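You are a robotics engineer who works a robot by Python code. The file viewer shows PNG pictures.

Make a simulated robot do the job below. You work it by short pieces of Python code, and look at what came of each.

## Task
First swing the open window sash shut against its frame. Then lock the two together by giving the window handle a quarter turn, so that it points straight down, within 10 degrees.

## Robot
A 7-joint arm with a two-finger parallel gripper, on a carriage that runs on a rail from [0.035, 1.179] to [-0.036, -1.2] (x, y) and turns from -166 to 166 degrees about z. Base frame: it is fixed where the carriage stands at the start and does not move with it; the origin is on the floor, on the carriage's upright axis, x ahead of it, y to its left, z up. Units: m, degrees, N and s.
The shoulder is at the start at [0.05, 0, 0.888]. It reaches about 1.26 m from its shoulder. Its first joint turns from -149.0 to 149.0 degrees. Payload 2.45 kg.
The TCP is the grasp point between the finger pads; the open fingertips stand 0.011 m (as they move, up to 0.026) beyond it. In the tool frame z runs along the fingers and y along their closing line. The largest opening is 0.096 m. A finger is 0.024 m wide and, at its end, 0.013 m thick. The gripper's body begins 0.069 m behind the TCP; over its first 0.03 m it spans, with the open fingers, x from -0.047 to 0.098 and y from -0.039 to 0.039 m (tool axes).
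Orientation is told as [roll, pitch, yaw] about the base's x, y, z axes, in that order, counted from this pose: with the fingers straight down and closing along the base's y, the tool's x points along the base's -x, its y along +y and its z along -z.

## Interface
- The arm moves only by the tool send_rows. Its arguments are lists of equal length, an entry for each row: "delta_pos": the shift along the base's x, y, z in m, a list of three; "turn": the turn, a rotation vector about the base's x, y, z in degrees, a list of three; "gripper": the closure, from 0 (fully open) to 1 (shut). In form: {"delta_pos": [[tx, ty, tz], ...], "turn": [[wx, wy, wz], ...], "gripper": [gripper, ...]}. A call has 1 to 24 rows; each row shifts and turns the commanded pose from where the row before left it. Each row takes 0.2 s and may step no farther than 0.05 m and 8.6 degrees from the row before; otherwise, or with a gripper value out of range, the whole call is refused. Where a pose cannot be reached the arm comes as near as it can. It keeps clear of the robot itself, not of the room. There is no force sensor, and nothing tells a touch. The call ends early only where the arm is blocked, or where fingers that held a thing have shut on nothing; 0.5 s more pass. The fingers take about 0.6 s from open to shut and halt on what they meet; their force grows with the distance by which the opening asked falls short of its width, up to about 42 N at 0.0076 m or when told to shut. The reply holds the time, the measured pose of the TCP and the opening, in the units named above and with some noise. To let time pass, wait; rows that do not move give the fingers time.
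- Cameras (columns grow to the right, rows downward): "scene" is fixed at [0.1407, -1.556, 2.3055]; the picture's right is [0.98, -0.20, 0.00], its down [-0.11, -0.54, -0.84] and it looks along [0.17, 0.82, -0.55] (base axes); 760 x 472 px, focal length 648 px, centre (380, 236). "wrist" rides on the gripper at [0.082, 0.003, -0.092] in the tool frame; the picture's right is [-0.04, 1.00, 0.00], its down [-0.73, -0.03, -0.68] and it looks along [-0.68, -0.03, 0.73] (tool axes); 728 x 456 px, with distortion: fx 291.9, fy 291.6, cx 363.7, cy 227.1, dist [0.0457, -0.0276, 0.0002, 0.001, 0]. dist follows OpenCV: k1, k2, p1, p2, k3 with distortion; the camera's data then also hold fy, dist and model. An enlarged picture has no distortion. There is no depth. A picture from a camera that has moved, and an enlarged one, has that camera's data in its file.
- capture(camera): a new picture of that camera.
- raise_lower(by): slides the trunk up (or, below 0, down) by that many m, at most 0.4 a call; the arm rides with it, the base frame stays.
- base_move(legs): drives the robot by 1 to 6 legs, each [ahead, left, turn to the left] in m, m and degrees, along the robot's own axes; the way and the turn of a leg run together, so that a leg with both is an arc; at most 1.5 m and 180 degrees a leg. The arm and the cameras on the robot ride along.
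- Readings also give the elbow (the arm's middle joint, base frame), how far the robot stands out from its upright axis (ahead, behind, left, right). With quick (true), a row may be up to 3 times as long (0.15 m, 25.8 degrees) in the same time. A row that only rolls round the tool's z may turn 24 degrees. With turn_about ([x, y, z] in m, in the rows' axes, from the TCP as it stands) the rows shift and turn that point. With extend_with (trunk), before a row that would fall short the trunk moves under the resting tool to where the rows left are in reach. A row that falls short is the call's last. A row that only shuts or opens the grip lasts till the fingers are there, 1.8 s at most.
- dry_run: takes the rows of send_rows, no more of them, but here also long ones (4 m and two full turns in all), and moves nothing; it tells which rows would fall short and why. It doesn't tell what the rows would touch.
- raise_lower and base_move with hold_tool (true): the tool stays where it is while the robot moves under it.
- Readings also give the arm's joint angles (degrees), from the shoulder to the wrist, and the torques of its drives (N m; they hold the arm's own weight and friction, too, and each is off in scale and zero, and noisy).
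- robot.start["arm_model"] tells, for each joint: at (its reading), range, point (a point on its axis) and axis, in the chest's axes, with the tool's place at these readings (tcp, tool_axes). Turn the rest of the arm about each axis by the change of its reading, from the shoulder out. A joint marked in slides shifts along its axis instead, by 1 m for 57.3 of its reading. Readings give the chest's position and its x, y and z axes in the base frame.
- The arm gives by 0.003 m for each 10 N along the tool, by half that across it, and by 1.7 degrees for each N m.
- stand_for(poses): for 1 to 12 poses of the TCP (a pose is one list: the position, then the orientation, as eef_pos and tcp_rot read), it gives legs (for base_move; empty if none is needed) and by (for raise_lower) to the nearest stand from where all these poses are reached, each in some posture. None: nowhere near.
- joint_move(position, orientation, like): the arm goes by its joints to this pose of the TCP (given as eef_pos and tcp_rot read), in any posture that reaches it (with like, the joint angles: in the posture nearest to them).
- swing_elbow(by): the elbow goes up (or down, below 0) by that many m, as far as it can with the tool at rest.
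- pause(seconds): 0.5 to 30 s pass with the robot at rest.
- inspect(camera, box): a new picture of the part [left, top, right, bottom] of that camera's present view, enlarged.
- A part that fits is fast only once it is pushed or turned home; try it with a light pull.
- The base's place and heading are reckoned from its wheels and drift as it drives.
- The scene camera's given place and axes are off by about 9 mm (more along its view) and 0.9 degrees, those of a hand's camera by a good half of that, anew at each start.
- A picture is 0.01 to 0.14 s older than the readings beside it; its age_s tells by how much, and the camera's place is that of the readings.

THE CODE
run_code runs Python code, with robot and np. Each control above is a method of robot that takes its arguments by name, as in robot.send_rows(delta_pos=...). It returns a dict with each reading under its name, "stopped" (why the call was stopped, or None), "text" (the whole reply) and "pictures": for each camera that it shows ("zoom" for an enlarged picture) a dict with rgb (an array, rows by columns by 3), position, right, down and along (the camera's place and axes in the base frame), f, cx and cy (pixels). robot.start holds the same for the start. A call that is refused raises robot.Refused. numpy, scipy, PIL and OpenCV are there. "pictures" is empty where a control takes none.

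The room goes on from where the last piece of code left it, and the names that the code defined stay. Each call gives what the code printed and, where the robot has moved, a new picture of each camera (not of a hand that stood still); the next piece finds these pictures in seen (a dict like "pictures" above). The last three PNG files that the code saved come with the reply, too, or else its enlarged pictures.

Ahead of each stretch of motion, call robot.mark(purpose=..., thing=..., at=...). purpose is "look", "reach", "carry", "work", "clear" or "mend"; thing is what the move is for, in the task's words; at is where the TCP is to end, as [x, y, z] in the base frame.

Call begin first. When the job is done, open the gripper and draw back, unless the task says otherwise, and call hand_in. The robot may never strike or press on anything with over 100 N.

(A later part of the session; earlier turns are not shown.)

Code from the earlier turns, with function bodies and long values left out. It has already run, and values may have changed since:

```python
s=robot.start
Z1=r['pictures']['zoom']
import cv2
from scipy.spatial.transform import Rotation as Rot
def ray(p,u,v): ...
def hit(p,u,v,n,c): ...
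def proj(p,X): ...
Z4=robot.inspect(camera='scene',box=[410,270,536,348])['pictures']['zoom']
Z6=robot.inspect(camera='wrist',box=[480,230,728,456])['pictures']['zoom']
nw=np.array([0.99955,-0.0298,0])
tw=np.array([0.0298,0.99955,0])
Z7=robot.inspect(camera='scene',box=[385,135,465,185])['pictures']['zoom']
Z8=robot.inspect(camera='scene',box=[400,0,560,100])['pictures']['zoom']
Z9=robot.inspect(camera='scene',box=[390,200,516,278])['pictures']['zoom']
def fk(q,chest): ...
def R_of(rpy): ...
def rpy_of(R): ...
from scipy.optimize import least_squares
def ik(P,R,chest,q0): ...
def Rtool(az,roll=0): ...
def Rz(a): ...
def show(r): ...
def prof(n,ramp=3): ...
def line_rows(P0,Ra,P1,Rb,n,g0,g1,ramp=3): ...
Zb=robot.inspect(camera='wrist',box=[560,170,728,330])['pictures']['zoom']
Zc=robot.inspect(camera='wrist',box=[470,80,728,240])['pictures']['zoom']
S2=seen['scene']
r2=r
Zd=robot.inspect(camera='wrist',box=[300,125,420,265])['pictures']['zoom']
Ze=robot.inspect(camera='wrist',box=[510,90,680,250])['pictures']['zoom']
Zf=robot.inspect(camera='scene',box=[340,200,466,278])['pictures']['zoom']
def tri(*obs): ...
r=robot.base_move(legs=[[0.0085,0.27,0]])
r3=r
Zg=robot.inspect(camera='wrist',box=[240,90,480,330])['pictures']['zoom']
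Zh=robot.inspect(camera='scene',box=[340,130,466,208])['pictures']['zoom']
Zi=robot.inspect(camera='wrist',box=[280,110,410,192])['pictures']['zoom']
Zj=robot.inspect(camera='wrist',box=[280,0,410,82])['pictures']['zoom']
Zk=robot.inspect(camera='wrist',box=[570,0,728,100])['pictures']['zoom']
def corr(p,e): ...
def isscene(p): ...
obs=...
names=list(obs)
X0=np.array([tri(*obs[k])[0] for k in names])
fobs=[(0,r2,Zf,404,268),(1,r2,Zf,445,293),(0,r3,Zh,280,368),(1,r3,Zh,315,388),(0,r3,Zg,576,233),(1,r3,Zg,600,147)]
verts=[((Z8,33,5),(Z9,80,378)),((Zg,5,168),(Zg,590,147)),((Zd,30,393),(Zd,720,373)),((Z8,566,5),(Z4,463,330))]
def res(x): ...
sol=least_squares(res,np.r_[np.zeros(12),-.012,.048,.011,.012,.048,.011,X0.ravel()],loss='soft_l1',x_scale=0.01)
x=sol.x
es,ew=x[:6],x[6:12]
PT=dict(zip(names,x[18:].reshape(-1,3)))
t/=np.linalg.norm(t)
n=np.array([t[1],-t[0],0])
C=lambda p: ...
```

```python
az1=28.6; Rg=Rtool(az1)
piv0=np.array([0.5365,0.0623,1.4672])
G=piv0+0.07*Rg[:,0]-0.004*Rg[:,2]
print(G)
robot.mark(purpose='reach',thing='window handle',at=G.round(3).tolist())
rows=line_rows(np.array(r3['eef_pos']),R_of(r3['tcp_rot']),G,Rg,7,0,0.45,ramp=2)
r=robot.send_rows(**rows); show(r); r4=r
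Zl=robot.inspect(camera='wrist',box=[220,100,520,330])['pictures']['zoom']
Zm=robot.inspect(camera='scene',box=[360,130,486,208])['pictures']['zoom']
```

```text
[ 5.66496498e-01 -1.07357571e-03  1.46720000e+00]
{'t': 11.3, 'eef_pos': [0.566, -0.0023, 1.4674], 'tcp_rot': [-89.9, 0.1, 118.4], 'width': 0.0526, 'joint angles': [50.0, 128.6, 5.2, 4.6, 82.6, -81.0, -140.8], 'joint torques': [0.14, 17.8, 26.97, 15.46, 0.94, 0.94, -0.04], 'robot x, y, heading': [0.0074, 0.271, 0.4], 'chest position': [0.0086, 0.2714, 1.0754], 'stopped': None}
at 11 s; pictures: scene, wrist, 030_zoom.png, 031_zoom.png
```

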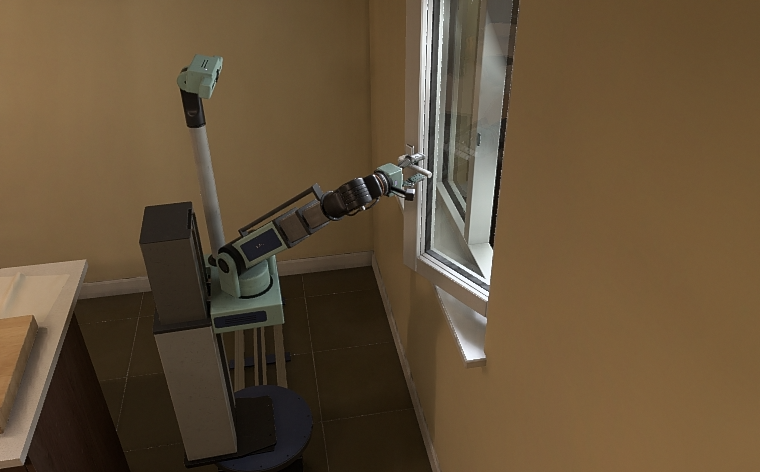

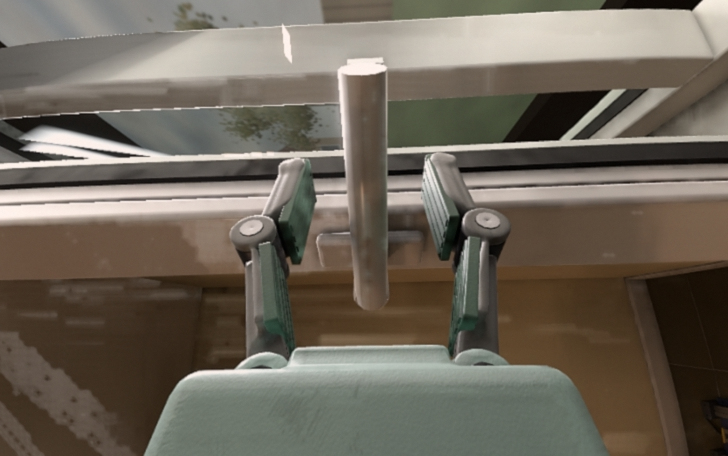

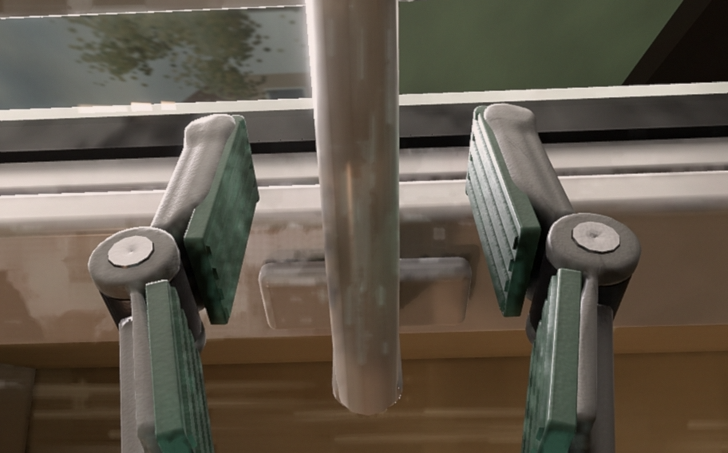

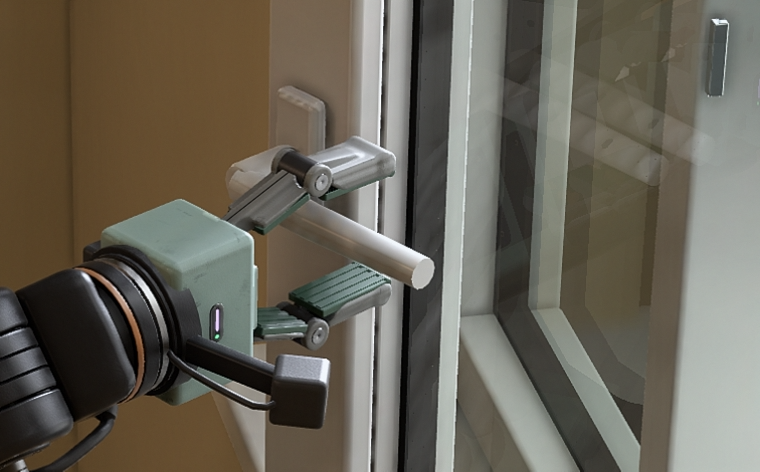

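```python
W4=seen['wrist']
obs['tip'].append((W4,362.5,69.5)); obs['neck'].append((Zl,367,390)); obs['platetop'].append((Zl,259,263)); obs['platebot'].append((Zl,472,256))
obs['platetopfar'].append((Zl,269,330)); obs['platebotfar'].append((Zl,467,323)); obs['min'].append((W4,716,56)); obs['mfar'].append((W4,679,87)); obs['mout'].append((W4,692,9))
sol=least_squares(res,x,loss='soft_l1',x_scale=0.01); x=sol.x; es,ew=x[:6],x[6:12]
print(sol.cost,len(sol.fun),np.abs(sol.fun).max()); print(es[:3].round(4),np.degrees(es[3:]).round(2),ew[:3].round(4),np.degrees(ew[3:]).round(2))
PT=dict(zip(names,x[18:].reshape(-1,3)))
for k in names: print(k,PT[k].round(4))
t=PT['free']-PT['jhinge'];print(np.linalg.norm(t));t/=np.linalg.norm(t);n=np.array([t[1],-t[0],0]);print('az',np.degrees(np.arctan2(n[1],n[0])))
for k in names[:9]: print(k,round(t@(PT[k]-PT['free']),4),round(n@(PT[k]-PT['free']),4))
for k in names[9:]: print(k,round(tw@PT[k],4),round(nw@PT[k],4))
R=R_of(r4['tcp_rot']);P=np.array(r4['eef_pos'])
for k in ('tip','neck','platetop'): print(k,(R.T@(PT[k]-P)).round(4))
r=robot.send_rows(delta_pos=[[0,0,0]],turn=[[0,0,0]],gripper=[0.87]); show(r); r5=r
```

```text
19.071772412252685 128 2.7460523171961304
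[-0.0032  0.001  -0.008 ] [-0.16  0.22  0.94] [-0.0024  0.0053 -0.0007] [-0.24 -0.17 -0.1 ]
tip [ 0.5939 -0.0448  1.469 ]
neck [0.5344 0.0613 1.4686]
platetop [0.5771 0.0679 1.5034]
platebot [0.5779 0.0694 1.4326]
platetopfar [0.5578 0.0861 1.5026]
platebotfar [0.5591 0.0888 1.433 ]
free [0.559  0.1046 1.0702]
jfree [0.5884 0.0539 1.0703]
jhinge [ 0.7276 -0.2115  1.0705]
min [0.7925 0.1443 1.0817]
mfar [0.7936 0.1912 1.0814]
mout [0.8654 0.1411 1.0819]
striker [0.798  0.1403 1.4484]
sill [ 0.6337 -0.3267  1.0267]
0.3581861975614281
az 28.071578775553327
tip -0.1486 -0.0395
neck -0.027 -0.0421
platetop -0.0413 -0.0013
platebot -0.0403 0.0001
platetopfar -0.0162 -0.0097
platebotfar -0.0143 -0.0074
free 0.0 0.0
jfree -0.0585 0.002
jhinge -0.3582 -0.0
min 0.1678 0.7878
mfar 0.2148 0.7875
mout 0.1668 0.8608
striker 0.164 0.7935
sill -0.3077 0.6432
tip [ 0.0506 -0.0015  0.0043]
neck [-0.071  -0.0014  0.0024]
platetop [-0.0564 -0.0361  0.0431]
{'t': 12.1, 'eef_pos': [0.5659, -0.0022, 1.4676], 'tcp_rot': [-89.9, 0.1, 118.4], 'width': 0.0163, 'joint angles': [50.0, 128.6, 5.2, 4.6, 82.6, -81.0, -140.8], 'joint torques': [-0.15, 18.31, 26.05, 15.56, 0.86, 0.69, -0.07], 'robot x, y, heading': [0.0074, 0.271, 0.4], 'chest position': [0.0076, 0.271, 1.0755], 'stopped': None}
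at 12 s; pictures: scene, wrist
```

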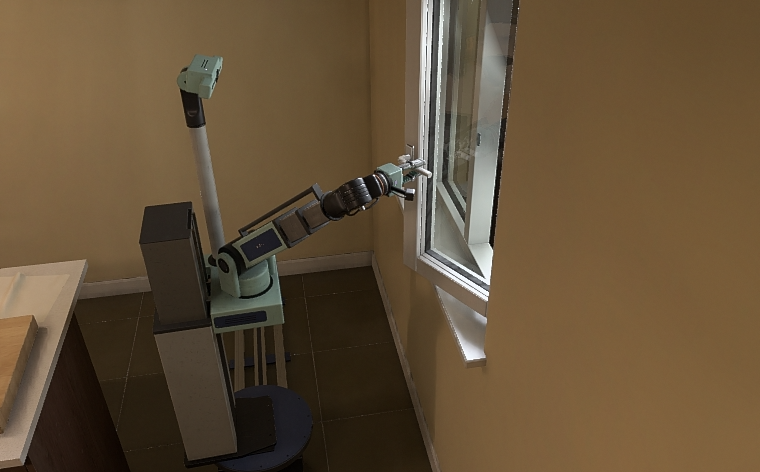

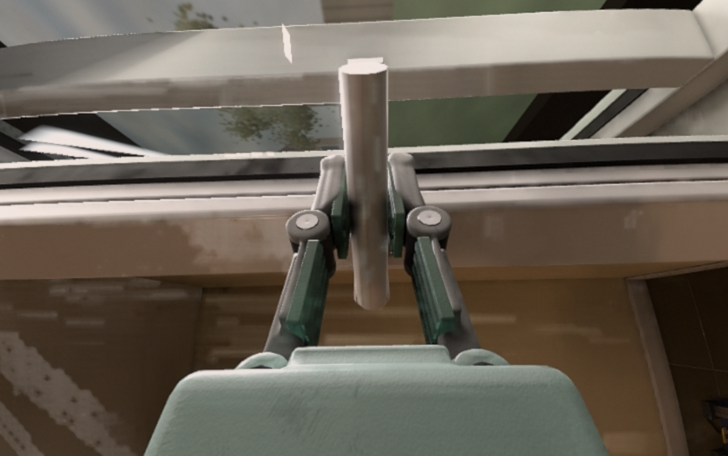

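```python
W5=seen['wrist']
Zn0=robot.inspect(camera='wrist',box=[220,50,520,330])['pictures']['zoom']
H=np.array([0.762,-0.262,0.0])
Pc=G.copy(); Rc=Rg.copy()
def arc_rows(P,H,ang,n,g,ramp=2,extra=np.zeros(3)):
    w=prof(n,ramp); dp=[];tn=[];Pp=P.copy()
    for k,c in zip(w,np.cumsum(w)):
        Pn=H+Rz(ang*c)@(P-H)+extra*c; dp.append((Pn-Pp).tolist()); tn.append([0,0,ang*k]); Pp=Pn
    return dict(delta_pos=dp,turn=tn,gripper=[g]*n),Pp
print('end',H+Rz(-30)@(Pc-H))
rows,Pn=arc_rows(Pc,H,-18,10,0.87)
robot.mark(purpose='work',thing='window sash',at=(H+Rz(-30)@(Pc-H)).round(3).tolist())
r=robot.send_rows(**rows); show(r); r6=r
Pc=Pn; Rc=Rz(-18)@Rc; print(Pc,rpy_of(Rc))
Zn=robot.inspect(camera='wrist',box=[220,50,520,330])['pictures']['zoom']
```

```text
end [0.72315221 0.06172066 1.4672    ]
{'t': 14.5, 'eef_pos': [0.6558, 0.0453, 1.4682], 'tcp_rot': [-90.1, -0.1, 100.3], 'width': 0.0163, 'joint angles': [34.8, 130.1, 4.6, 4.0, 57.2, -57.1, -130.0], 'joint torques': [-2.88, 17.2, 24.28, 12.55, 0.99, 0.02, -0.1], 'robot x, y, heading': [0.0074, 0.271, 0.4], 'chest position': [0.0076, 0.2706, 1.0755], 'stopped': None}
[0.65669582 0.04656968 1.4672    ] [-90.    0.  100.6]
at 15 s; pictures: scene, wrist, 035_zoom.png, 037_zoom.png
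```

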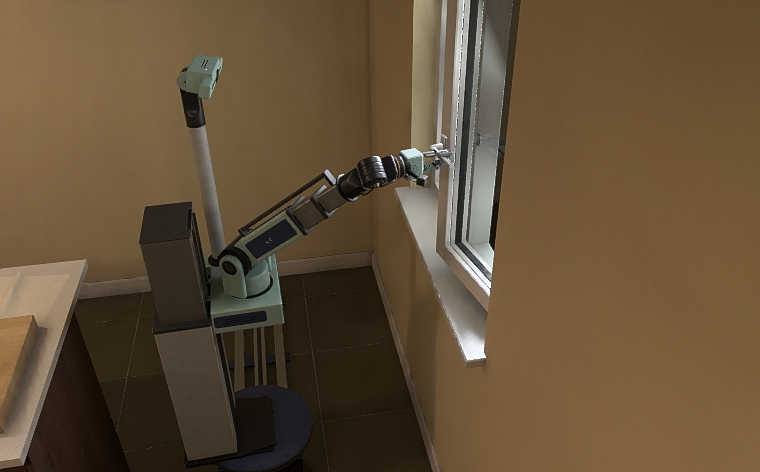

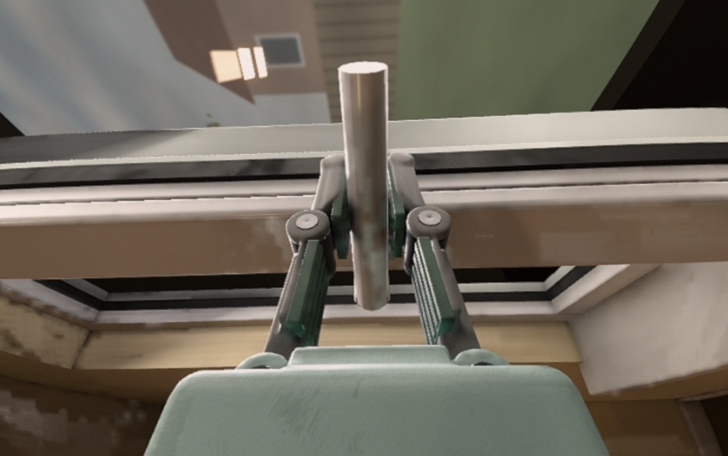

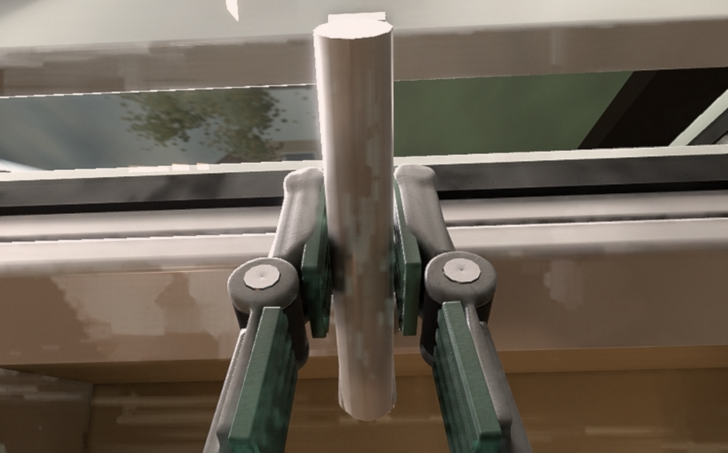

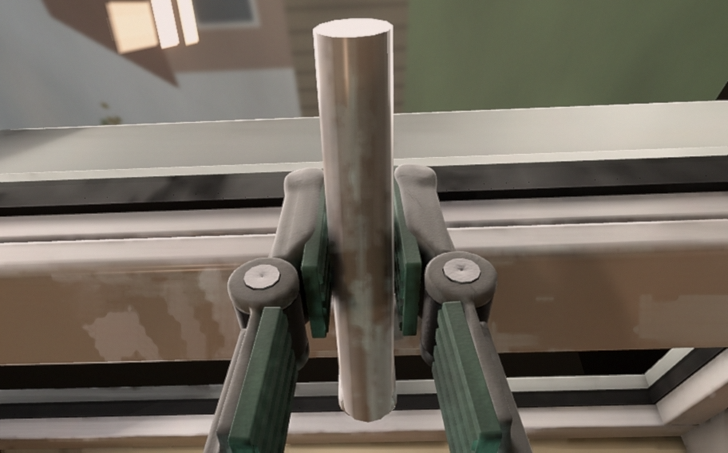

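```python
def force(r):
    q=np.array(r['joint angles']); tq=np.array(r['joint torques']); ch=np.array(r['chest position'])
    el=np.radians(q[1]-90); ext=(q[2]+q[3])
    g=np.array([0,np.cos(el)*(22.9+0.55*(ext-9.8)),42.7*np.sin(el),24.9*np.sin(el)])
    J=np.array([(fk(q+np.eye(7)[i]*0.01,ch)[0]-fk(q,ch)[0])/np.radians(0.01) for i in range(4)])
    return np.linalg.lstsq(J,tq[:4]-g,rcond=None)[0].round(1)
for rr in (s,r2,r3,r4,r5,r6): print(force(rr))
rows,Pn=arc_rows(Pc,H,-11.2,9,0.93,ramp=3,extra=np.array([0,-0.001,0.0005]))
r=robot.send_rows(**rows); show(r); r7=r
Pc=Pn; Rc=Rz(-11.2)@Rc; print(Pc,rpy_of(Rc),force(r))
Zo=robot.inspect(camera='wrist',box=[220,50,520,330])['pictures']['zoom']
Zp=robot.inspect(camera='scene',box=[410,200,536,300])['pictures']['zoom']
```

```text
[-0.4 -0.1  0. ]
[ 0.8 -0.6 -0.9]
[ 0.8  0.2 -0.4]
[-0.  -0.3 -0. ]
[-0.4  0.5  0.3]
[-0.3  4.9 -1.6]
{'t': 16.8, 'eef_pos': [0.7175, 0.0575, 1.467], 'tcp_rot': [-90.0, -0.1, 88.8], 'width': 0.0163, 'joint angles': [25.4, 128.8, 5.1, 4.5, 35.4, -44.6, -116.8], 'joint torques': [-3.17, 18.92, 27.35, 15.79, 0.98, 0.72, -0.05], 'robot x, y, heading': [0.0074, 0.271, 0.4], 'chest position': [0.0076, 0.2705, 1.0755], 'stopped': None}
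[0.71863615 0.06014671 1.4677    ] [-90.    0.   89.4] [1.4 4.4 1.4]
at 17 s; pictures: scene, wrist, 040_zoom.png, 041_zoom.png
```

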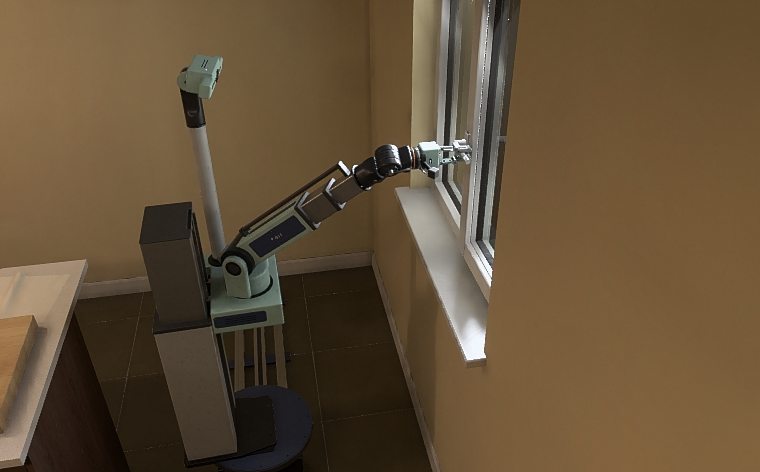

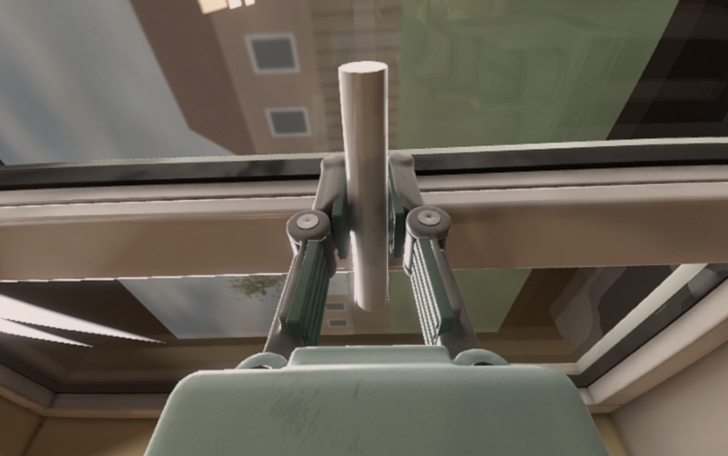

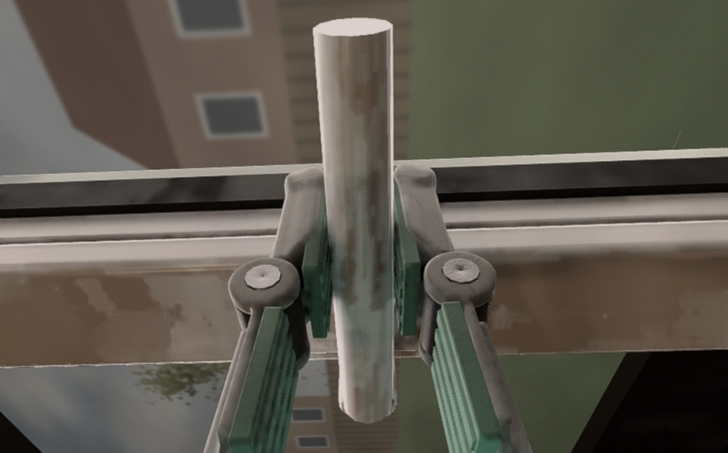

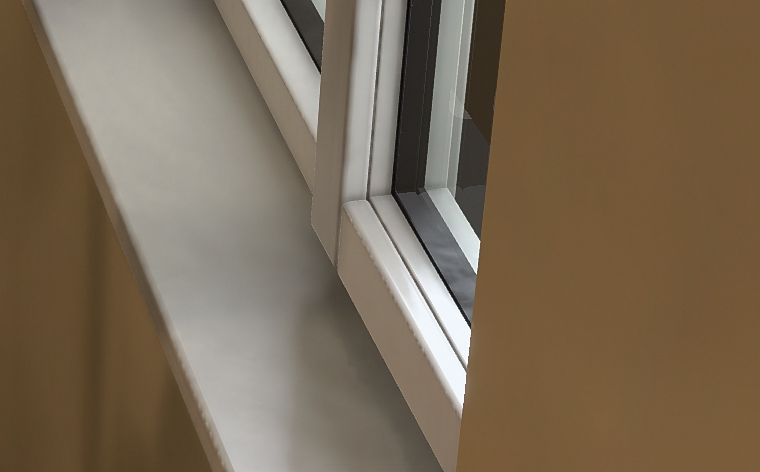

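```python
def azline(p,a,b,z):
    A=hit(C(p),*a,[0,0,1],z);B=hit(C(p),*b,[0,0,1],z);d=A-B
    return round(float(np.degrees(np.arctan2(-d[0],d[1]))),2),A.round(4)
print('sash',azline(Zp,(311,224),(443,470),1.0703),'sill',azline(Zp,(33,0),(233,470),1.026),'frame',azline(Zp,(214,0),(313,195),1.028))
rows,Pn=arc_rows(Pc,H,-1.2,3,0.93,ramp=1,extra=np.array([0,-0.0012,0]))
r=robot.send_rows(**rows); show(r); r8=r
Pc=Pn; Rc=Rz(-1.2)@Rc; print(Pc,rpy_of(Rc),force(r))
Zo=robot.inspect(camera='wrist',box=[220,50,520,330])['pictures']['zoom']
Zp2=robot.inspect(camera='scene',box=[410,200,536,300])['pictures']['zoom']
```

```text
sash (-0.81, array([0.7616, 0.1518, 1.0703])) sill (-1.5, array([0.6611, 0.5809, 1.026 ])) frame (-1.95, array([0.8064, 0.543 , 1.028 ]))
{'t': 17.8, 'eef_pos': [0.7228, 0.0594, 1.4687], 'tcp_rot': [-90.2, 0.0, 87.8], 'width': 0.0163, 'joint angles': [24.7, 128.5, 5.2, 4.6, 33.5, -43.6, -115.5], 'joint torques': [-1.58, 18.77, 28.43, 16.83, 0.81, 0.99, -0.08], 'robot x, y, heading': [0.0092, 0.2723, -0.0], 'chest position': [0.0073, 0.2708, 1.0755], 'stopped': None}
[0.7253922 0.0597842 1.4677   ] [-90.    0.   88.2] [1.7 1.8 1.6]
at 18 s; pictures: scene, wrist, 044_zoom.png, 045_zoom.png
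```

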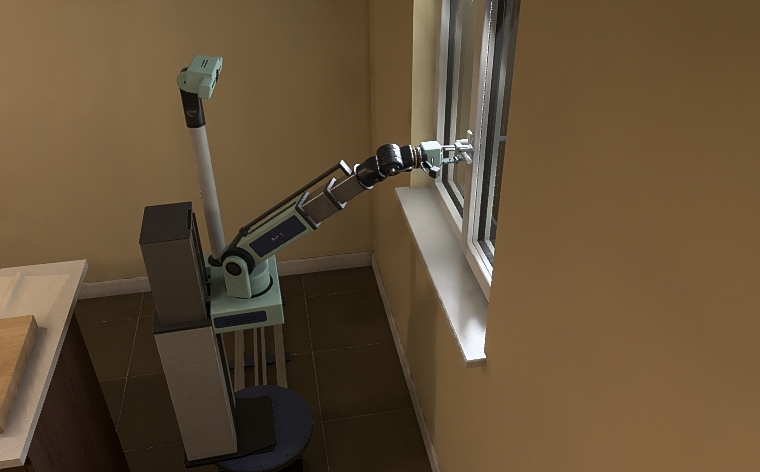

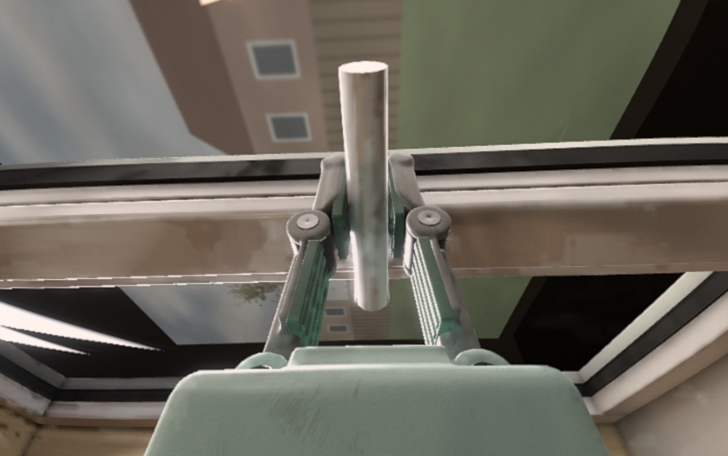

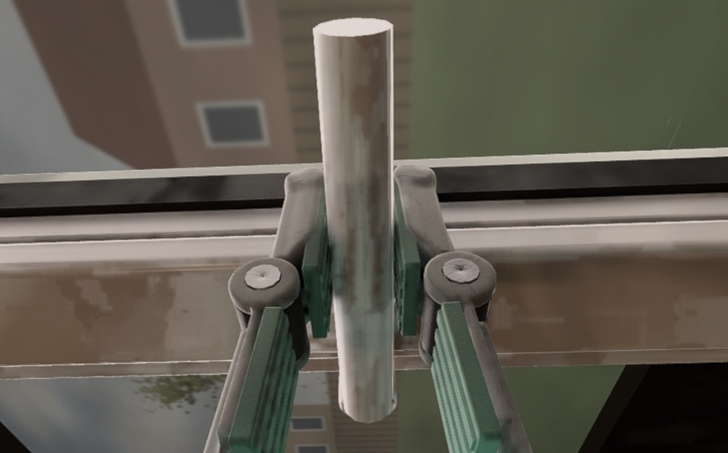

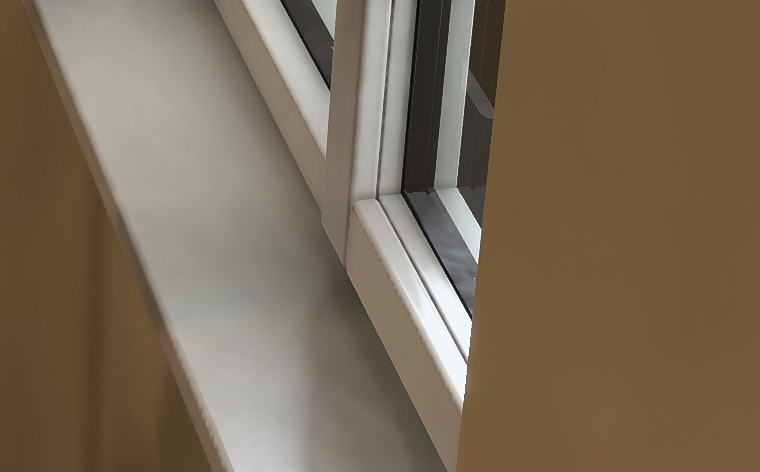

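```python
print('sash',azline(Zp2,(321,222),(448,470),1.0703))
d=0.004*nw
robot.mark(purpose='work',thing='window sash',at=(Pc+d).round(3).tolist())
r=robot.send_rows(delta_pos=[(d/2).tolist()]*2,turn=[[0,0,0]]*2,gripper=[0.93]*2); show(r); r9=r
Pc=Pc+d; print(Pc,rpy_of(Rc),force(r))
Zo=robot.inspect(camera='wrist',box=[220,50,520,330])['pictures']['zoom']
Zp3=robot.inspect(camera='scene',box=[410,200,536,300])['pictures']['zoom']
```

```text
sash (-1.73, array([0.7693, 0.1526, 1.0703]))
{'t': 18.5, 'eef_pos': [0.7228, 0.0594, 1.4687], 'tcp_rot': [-90.1, -0.1, 87.9], 'width': 0.0163, 'joint angles': [24.6, 128.4, 5.2, 4.6, 33.5, -43.6, -115.6], 'joint torques': [-5.13, 16.53, 36.28, 23.74, 0.96, 1.44, -0.21], 'robot x, y, heading': [0.0092, 0.2723, -0.0], 'chest position': [0.0078, 0.2709, 1.0755], 'stopped': None}
[0.7293904 0.059665  1.4677   ] [-90.    0.   88.2] [11.8  3.9  3.1]
at 19 s; pictures: scene, wrist, 048_zoom.png, 049_zoom.png
```

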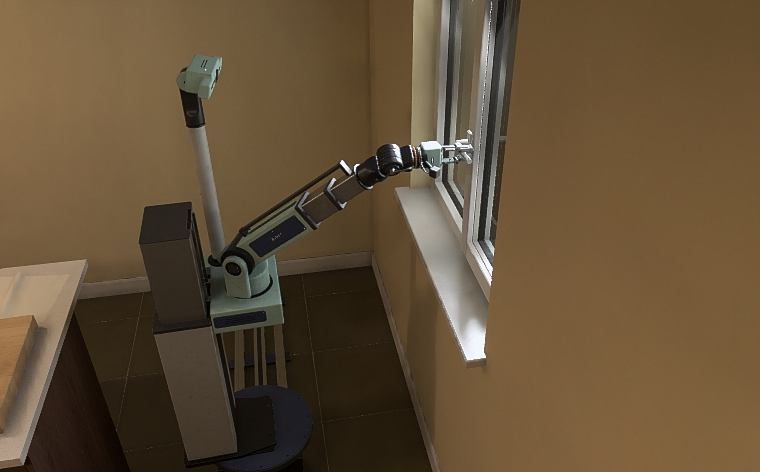

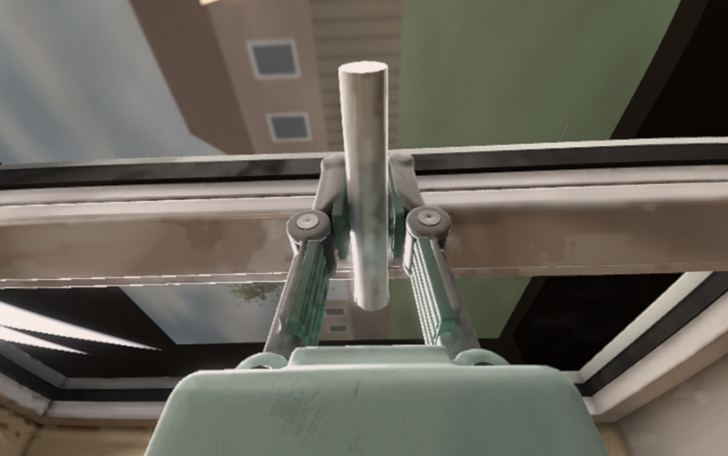

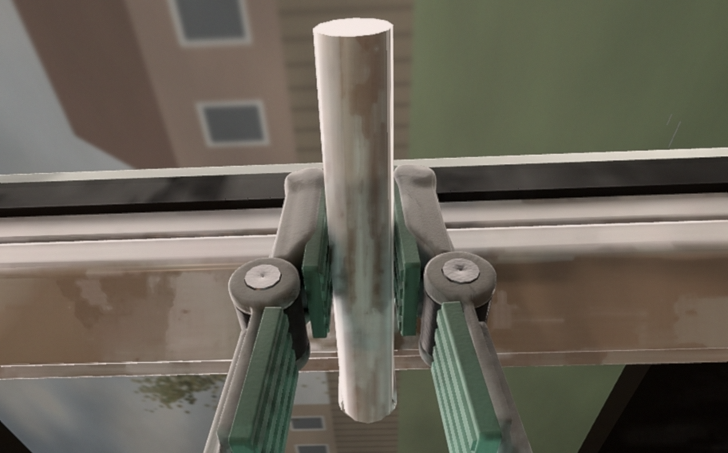

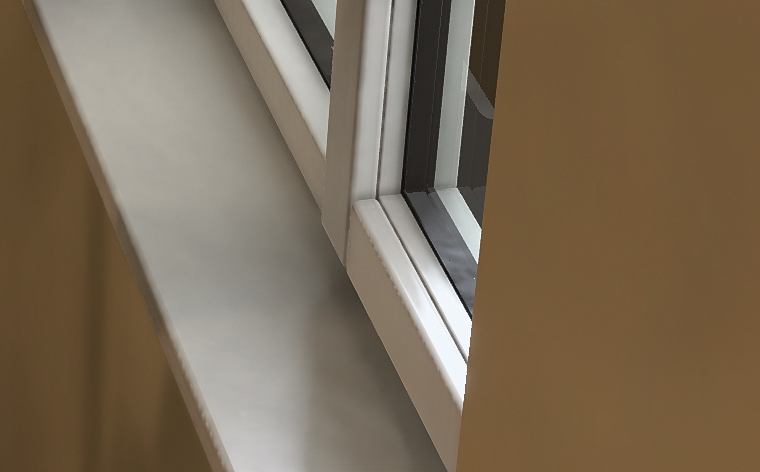

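```python
piv=Pc-0.0705*Rc[:,0]+np.array([0,0,0.001])
def turn_rows(P,piv,ang,n,g,ramp=2,extra=np.zeros(3)):
    w=prof(n,ramp); dp=[];tn=[];Pp=P.copy()
    for k,c in zip(w,np.cumsum(w)):
        Pn=piv+Rot.from_rotvec(nw*np.radians(ang*c)).apply(P-piv)+extra*c; dp.append((Pn-Pp).tolist()); tn.append((nw*ang*k).tolist()); Pp=Pn
    return dict(delta_pos=dp,turn=tn,gripper=[g]*n),Pp
robot.mark(purpose='work',thing='window handle',at=turn_rows(Pc,piv,90,3,0.93)[1].round(3).tolist())
rows,Pn=turn_rows(Pc,piv,30,6,0.93,ramp=1)
r=robot.send_rows(**rows); show(r); r10=r
Pc=Pn; Rc=Rot.from_rotvec(nw*np.radians(30)).as_matrix()@Rc; print(Pc,rpy_of(Rc),force(r))
Zo=robot.inspect(camera='wrist',box=[220,50,520,330])['pictures']['zoom']
Zq=robot.inspect(camera='scene',box=[400,110,526,188])['pictures']['zoom']
```

```text
{'t': 20.3, 'eef_pos': [0.7235, 0.0641, 1.4437], 'tcp_rot': [-91.2, -27.8, 88.1], 'width': 0.0184, 'joint angles': [23.7, 126.4, 4.6, 4.1, 33.7, -40.4, -88.8], 'joint torques': [-8.74, -1.27, 13.06, 3.26, 0.82, -4.34, 1.09], 'robot x, y, heading': [0.0092, 0.2722, -0.0], 'chest position': [0.0057, 0.2711, 1.0748], 'stopped': None}
[0.72968676 0.06960567 1.43258421] [-89.94669776 -29.99978069  88.18571781] [  8.9  10.3 -25.5]
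at 20 s; pictures: scene, wrist, 052_zoom.png, 053_zoom.png
```

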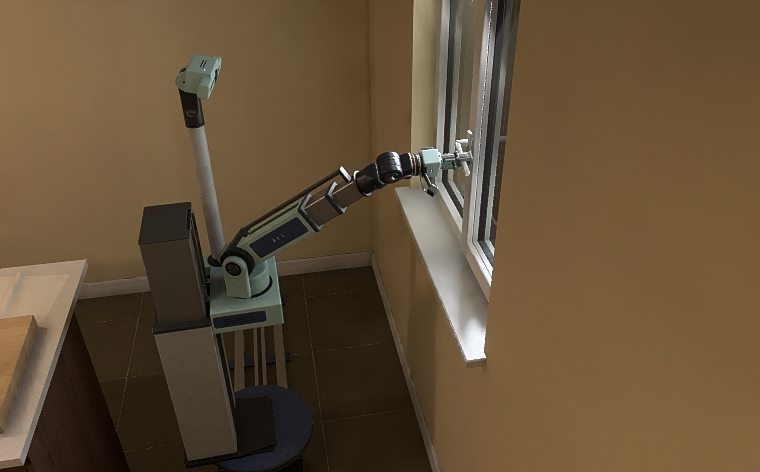

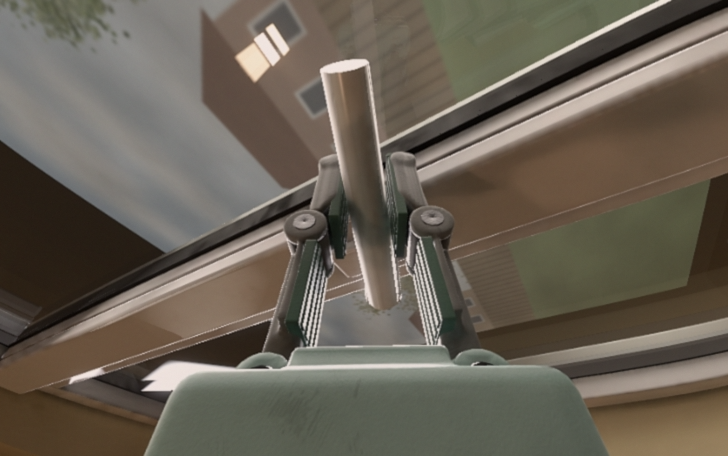

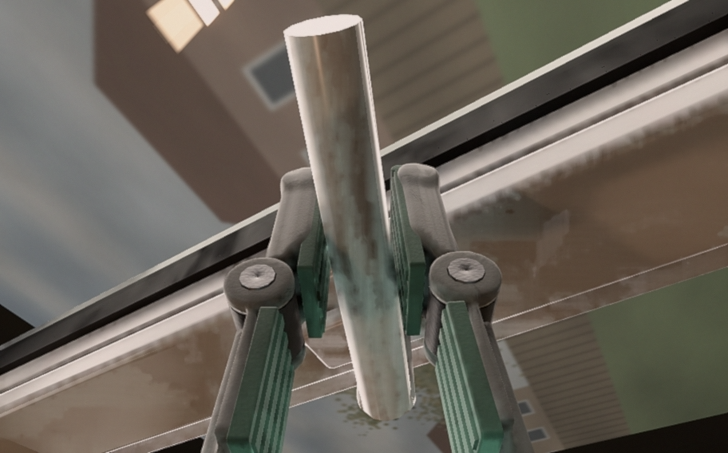

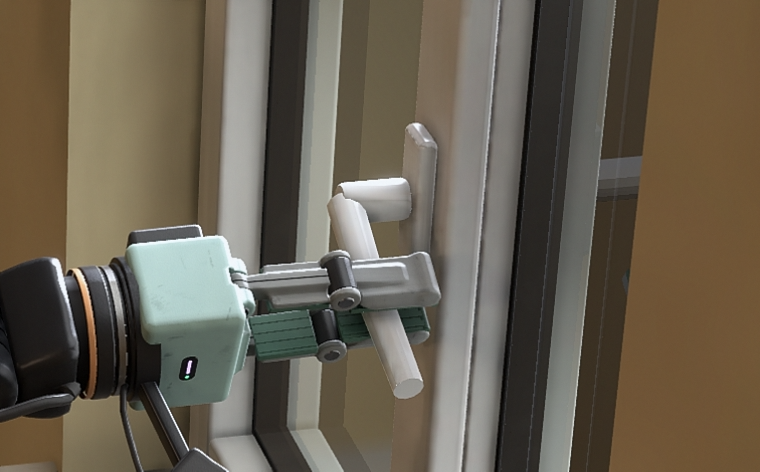

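```python
pivm=np.array(r9['eef_pos'])+0.0705*tw
def hang(r):
    d=np.array(r['eef_pos'])-pivm; return round(float(np.degrees(np.arctan2(-d[2],-d@tw))),1),round(float(np.hypot(d[2],d@tw)),4),round(float(d@nw),4)
print(hang(r10))
d=0.003*nw
rows,Pn=turn_rows(Pc+d,piv+d,4,2,1.0,ramp=0)
rows={'delta_pos':[d.tolist()]+rows['delta_pos'],'turn':[[0,0,0]]+rows['turn'],'gripper':[1.0]+rows['gripper']}
r=robot.send_rows(**rows); show(r); r11=r
piv=piv+d; Pc=Pn; Rc=Rot.from_rotvec(nw*np.radians(4)).as_matrix()@Rc; print(Pc,rpy_of(Rc),force(r),hang(r))
Zo=robot.inspect(camera='wrist',box=[220,50,520,330])['pictures']['zoom']
Zq2=robot.inspect(camera='scene',box=[400,110,526,188])['pictures']['zoom']
```

```text
(20.8, 0.0704, 0.0006)
{'t': 21.3, 'eef_pos': [0.7224, 0.0658, 1.4393], 'tcp_rot': [-91.3, -31.6, 88.0], 'width': 0.0184, 'joint angles': [23.4, 126.1, 4.6, 4.0, 33.2, -40.2, -84.7], 'joint torques': [-12.17, -1.79, 18.44, 8.77, 1.38, -4.18, 1.12], 'robot x, y, heading': [0.0092, 0.2722, -0.0], 'chest position': [0.006, 0.2709, 1.0758], 'stopped': None}
[0.73276488 0.07218189 1.42844812] [-89.93772793 -33.99974995  88.18096166] [ 15.9  13.3 -23.5] (24.6, 0.0705, -0.0006)
at 21 s; pictures: scene, wrist, 056_zoom.png, 057_zoom.png
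```

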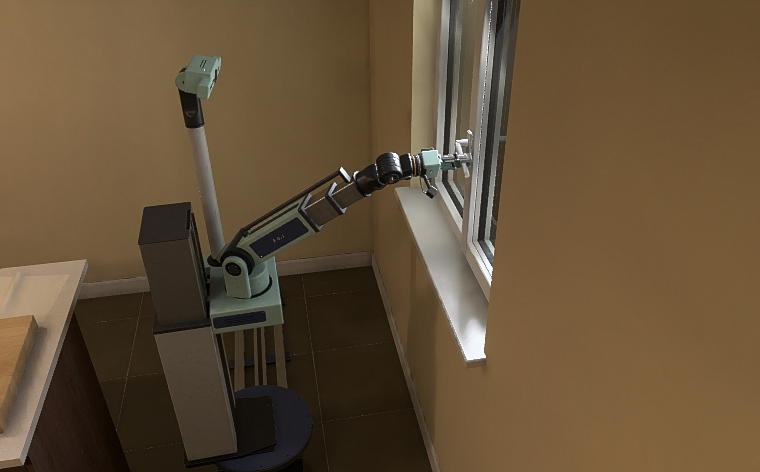

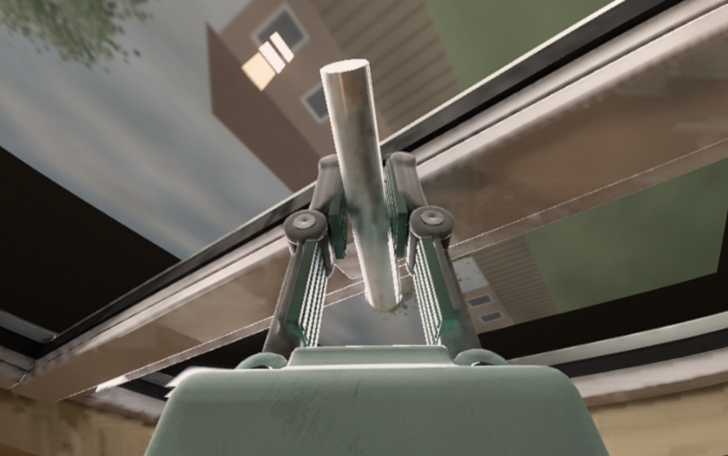

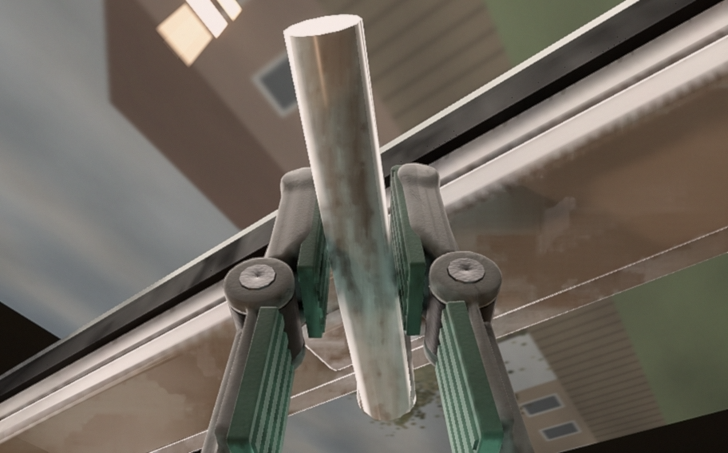

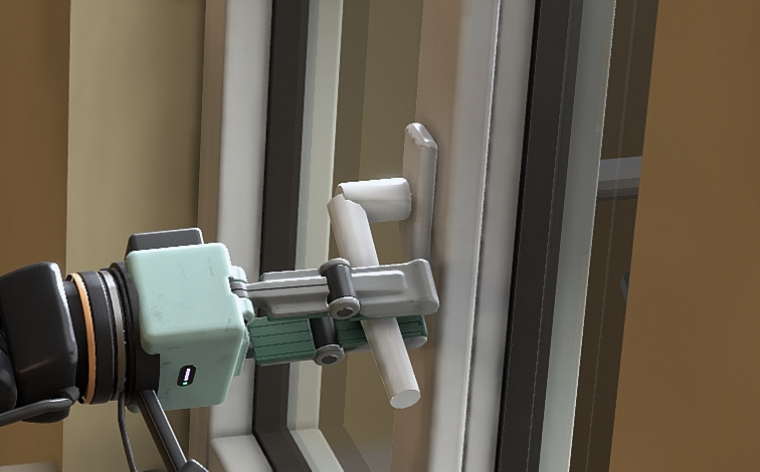

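```python
for step in (21,22,21):
    rows,Pn=turn_rows(Pc,piv,step,4,1.0,ramp=0)
    r=robot.send_rows(**rows); show(r)
    Pc=Pn; Rc=Rot.from_rotvec(nw*np.radians(step)).as_matrix()@Rc; F=force(r); print(Pc,F,hang(r))
    if r['stopped'] or np.hypot(F[1],F[2])>36: print('halt'); break
r12=r
Zo=robot.inspect(camera='wrist',box=[220,50,520,330])['pictures']['zoom']
Zq3=robot.inspect(camera='scene',box=[400,115,526,193])['pictures']['zoom']
```

```text
{'t': 22.6, 'eef_pos': [0.7235, 0.08, 1.4208], 'tcp_rot': [-91.1, -52.8, 88.0], 'width': 0.0184, 'joint angles': [21.6, 125.1, 4.1, 3.6, 30.6, -38.7, -62.0], 'joint torques': [-16.47, 3.62, 18.44, 9.7, 2.53, -4.01, 1.06], 'robot x, y, heading': [0.0092, 0.2722, -0.1], 'chest position': [0.0062, 0.2706, 1.0751], 'stopped': None}
[0.73330932 0.09044353 1.4103765 ] [ 14.4  20.5 -17.6] (43.8, 0.0692, 0.0001)
{'t': 24.0, 'eef_pos': [0.7245, 0.1021, 1.406], 'tcp_rot': [-90.7, -75.0, 87.8], 'width': 0.0184, 'joint angles': [19.0, 124.6, 3.8, 3.2, 26.8, -37.6, -36.9], 'joint torques': [-21.11, 7.97, 20.12, 10.65, 3.82, -3.12, 0.86], 'robot x, y, heading': [0.0092, 0.2722, -0.1], 'chest position': [0.0054, 0.2681, 1.0752], 'stopped': None}
[0.73404637 0.11516561 1.39978217] [ 13.7  28.1 -12.2] (66.1, 0.0686, 0.0004)
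{'t': 25.3, 'eef_pos': [0.7257, 0.1243, 1.4022], 'tcp_rot': [88.6, -85.0, -91.7], 'width': 0.0178, 'joint angles': [16.3, 124.8, 3.5, 3.0, 22.2, -37.1, -13.3], 'joint torques': [-24.86, 13.66, 29.04, 17.93, 5.29, -1.25, 1.3], 'robot x, y, heading': [0.0092, 0.2721, -0.1], 'chest position': [0.0072, 0.2673, 1.0754], 'stopped': None}
[0.73481183 0.14084066 1.39902526] [16.7 33.6 -2.2] (85.2, 0.0667, 0.001)
at 25 s; pictures: scene, wrist, 062_zoom.png, 063_zoom.png
```

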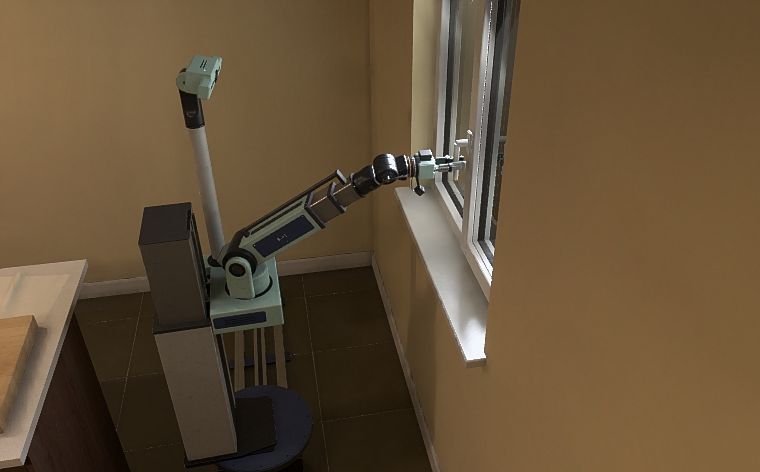

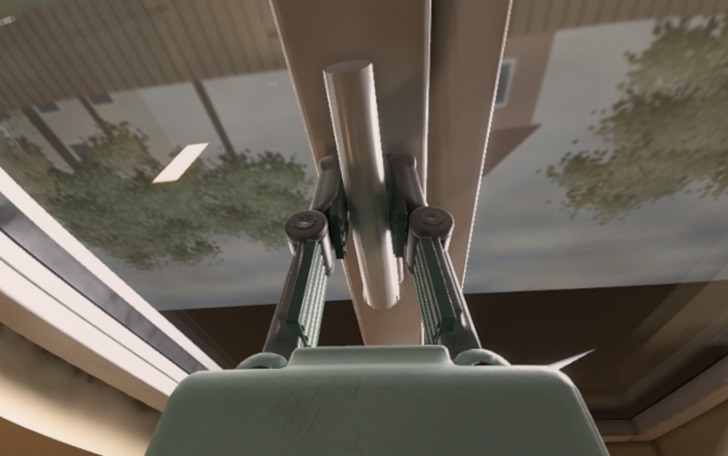

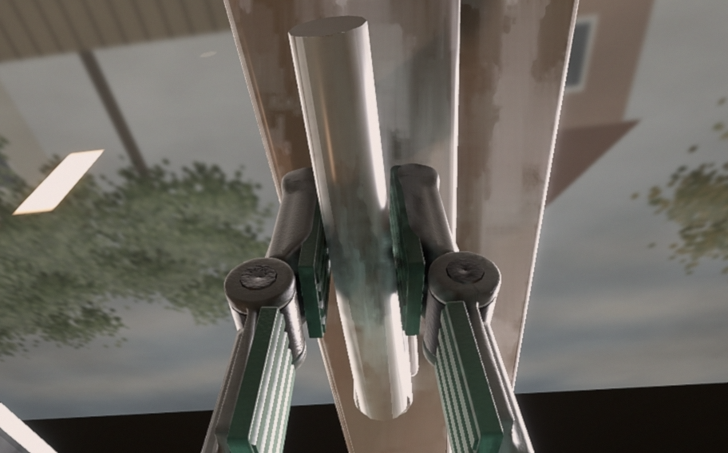

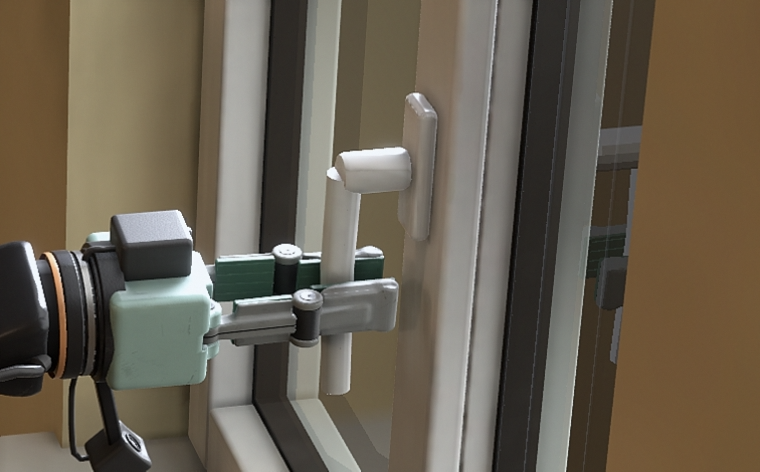

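```python
def inplane(p,a,b,c):
    A=hit(C(p),*a,nw,c);B=hit(C(p),*b,nw,c);d=A-B
    return round(float(np.degrees(np.arctan2(-d[2],-d@tw))),1),A.round(4),B.round(4)
c0=nw@np.array(r12['eef_pos'])
print('lever',inplane(Zo,(328,26),(383,402),c0+0.003))
print('sash edge',inplane(Zo,(461,5),(455,240),c0+0.043))
print('mullion edge',inplane(Zo,(578,5),(515,385),c0+0.066))
print('scene',inplane(Zq3,(338,387),(344,174),c0+0.003))
```

```text
lever (90.2, array([0.7287, 0.1241, 1.3487]), array([0.7287, 0.1236, 1.4747]))
sash edge (90.3, array([0.7696, 0.1533, 1.3579]), array([0.7696, 0.153 , 1.4339]))
mullion edge (89.8, array([0.7937, 0.1903, 1.3677]), array([0.7937, 0.1909, 1.5601]))
scene (84.5, array([0.7287, 0.1233, 1.3508]), array([0.729 , 0.1343, 1.4653]))
at 25 s; pictures: none, as the robot has not moved
```

```python
Pn=np.array([0.7220,0.1295,1.4015]); Rn=Rot.from_rotvec(nw*np.radians(-8)).as_matrix()@Rc
robot.mark(purpose='work',thing='window handle',at=Pn.tolist())
r=robot.send_rows(**line_rows(Pc,Rc,Pn,Rn,3,1.0,1.0,ramp=0)); show(r); r13=r
Pc=Pn;Rc=Rn; print(force(r),hang(r))
Zo=robot.inspect(camera='wrist',box=[220,50,520,330])['pictures']['zoom']
Zp4=robot.inspect(camera='scene',box=[410,200,536,300])['pictures']['zoom']
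```

```text
{'t': 26.6, 'eef_pos': [0.7235, 0.1244, 1.4015], 'tcp_rot': [65.6, -90.0, -67.4], 'width': 0.0162, 'joint angles': [17.4, 124.9, 3.5, 3.0, 25.8, -37.8, -20.9], 'joint torques': [-7.23, 19.29, 20.52, 10.77, 1.56, 0.63, -0.22], 'robot x, y, heading': [0.0092, 0.2723, -0.0], 'chest position': [0.008, 0.2717, 1.0758], 'stopped': None}
[-1.6 11.2  0.6] (85.3, 0.0674, -0.0012)
at 27 s; pictures: scene, wrist, 066_zoom.png, 067_zoom.png
```

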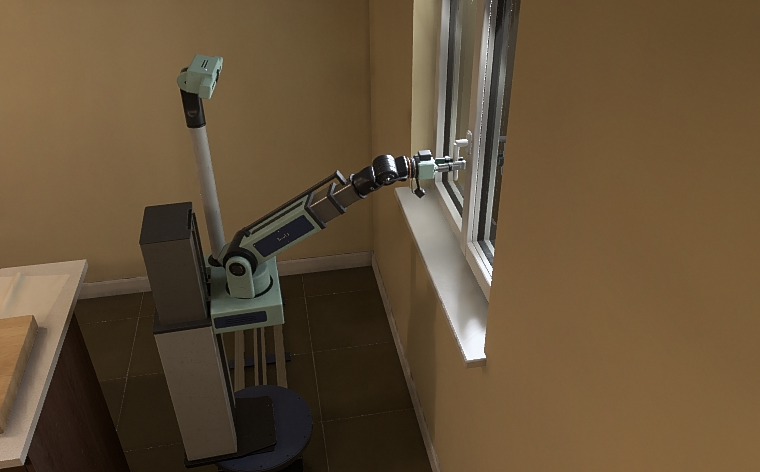

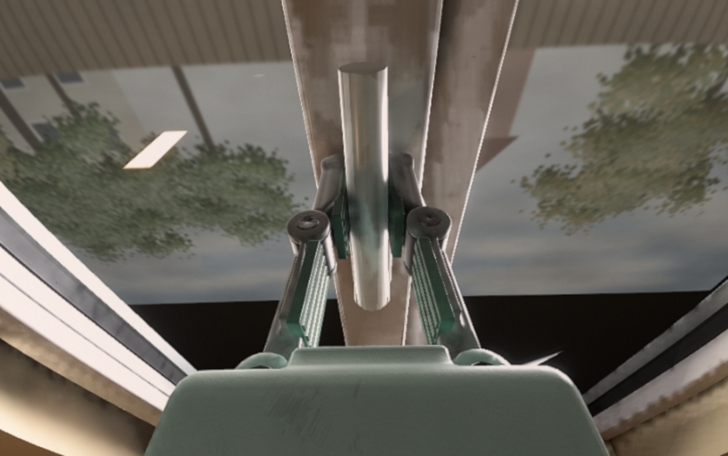

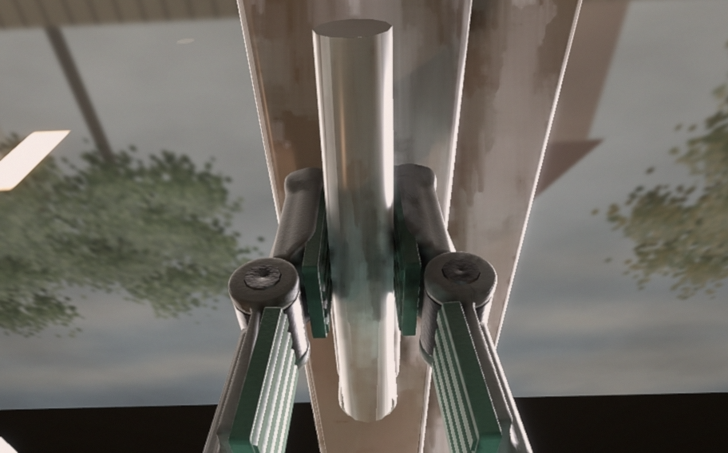

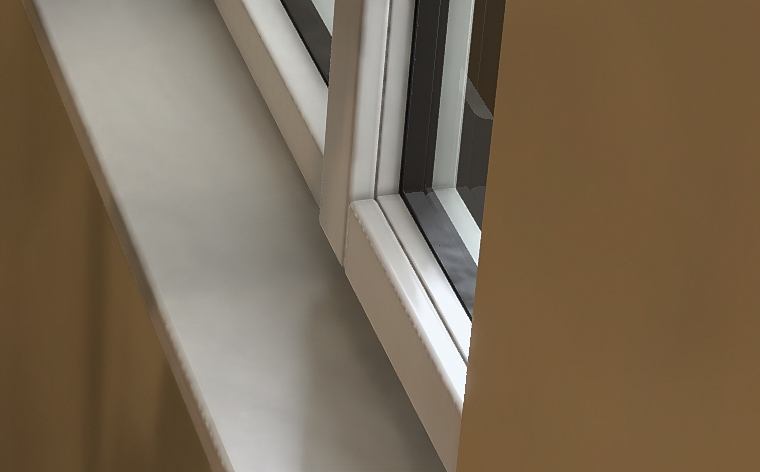

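```python
Pn=np.array([0.7180,0.1255,1.4015])
robot.mark(purpose='work',thing='window handle',at=Pn.tolist())
r=robot.send_rows(**line_rows(Pc,Rc,Pn,Rc,2,1.0,1.0,ramp=0)); show(r); r14=r
Pc=Pn; print(force(r),hang(r))
Zo=robot.inspect(camera='wrist',box=[220,50,520,330])['pictures']['zoom']
Zp5=robot.inspect(camera='scene',box=[410,200,536,300])['pictures']['zoom']
def shift(a,b):
    f=lambda p: cv2.cvtColor(p['rgb'],cv2.COLOR_RGB2GRAY)[20:180,335:425].astype(np.float32)
    A,B=f(a),f(b); best=[]
    for sft in np.arange(-12,12,0.1):
        Bs=cv2.warpAffine(B,np.float32([[1,0,-sft],[0,1,0]]),B.shape[::-1])
        best.append((np.corrcoef(A[:,13:-13].ravel(),Bs[:,13:-13].ravel())[0,1],round(sft,1)))
    return max(best)
print(shift(Zp3,Zp),shift(Zp3,Zp4),shift(Zp3,Zp5))
```

```text
{'t': 27.3, 'eef_pos': [0.7235, 0.1243, 1.4014], 'tcp_rot': [45.6, -89.9, -47.2], 'width': 0.0162, 'joint angles': [17.7, 124.9, 3.5, 3.0, 26.3, -37.9, -21.2], 'joint torques': [0.23, 19.57, 16.09, 6.93, 0.6, 0.81, -0.08], 'robot x, y, heading': [0.0092, 0.2724, -0.0], 'chest position': [0.0105, 0.2724, 1.0756], 'stopped': None}
[-8.8  1.6 -0.9] (85.2, 0.0675, -0.0012)
(np.float64(0.9871692461291688), np.float64(-9.6)) (np.float64(0.9924079935310183), np.float64(-2.0)) (np.float64(0.9921589666736951), np.float64(-2.0))
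at 27 s; pictures: scene, wrist, 070_zoom.png, 071_zoom.png
```

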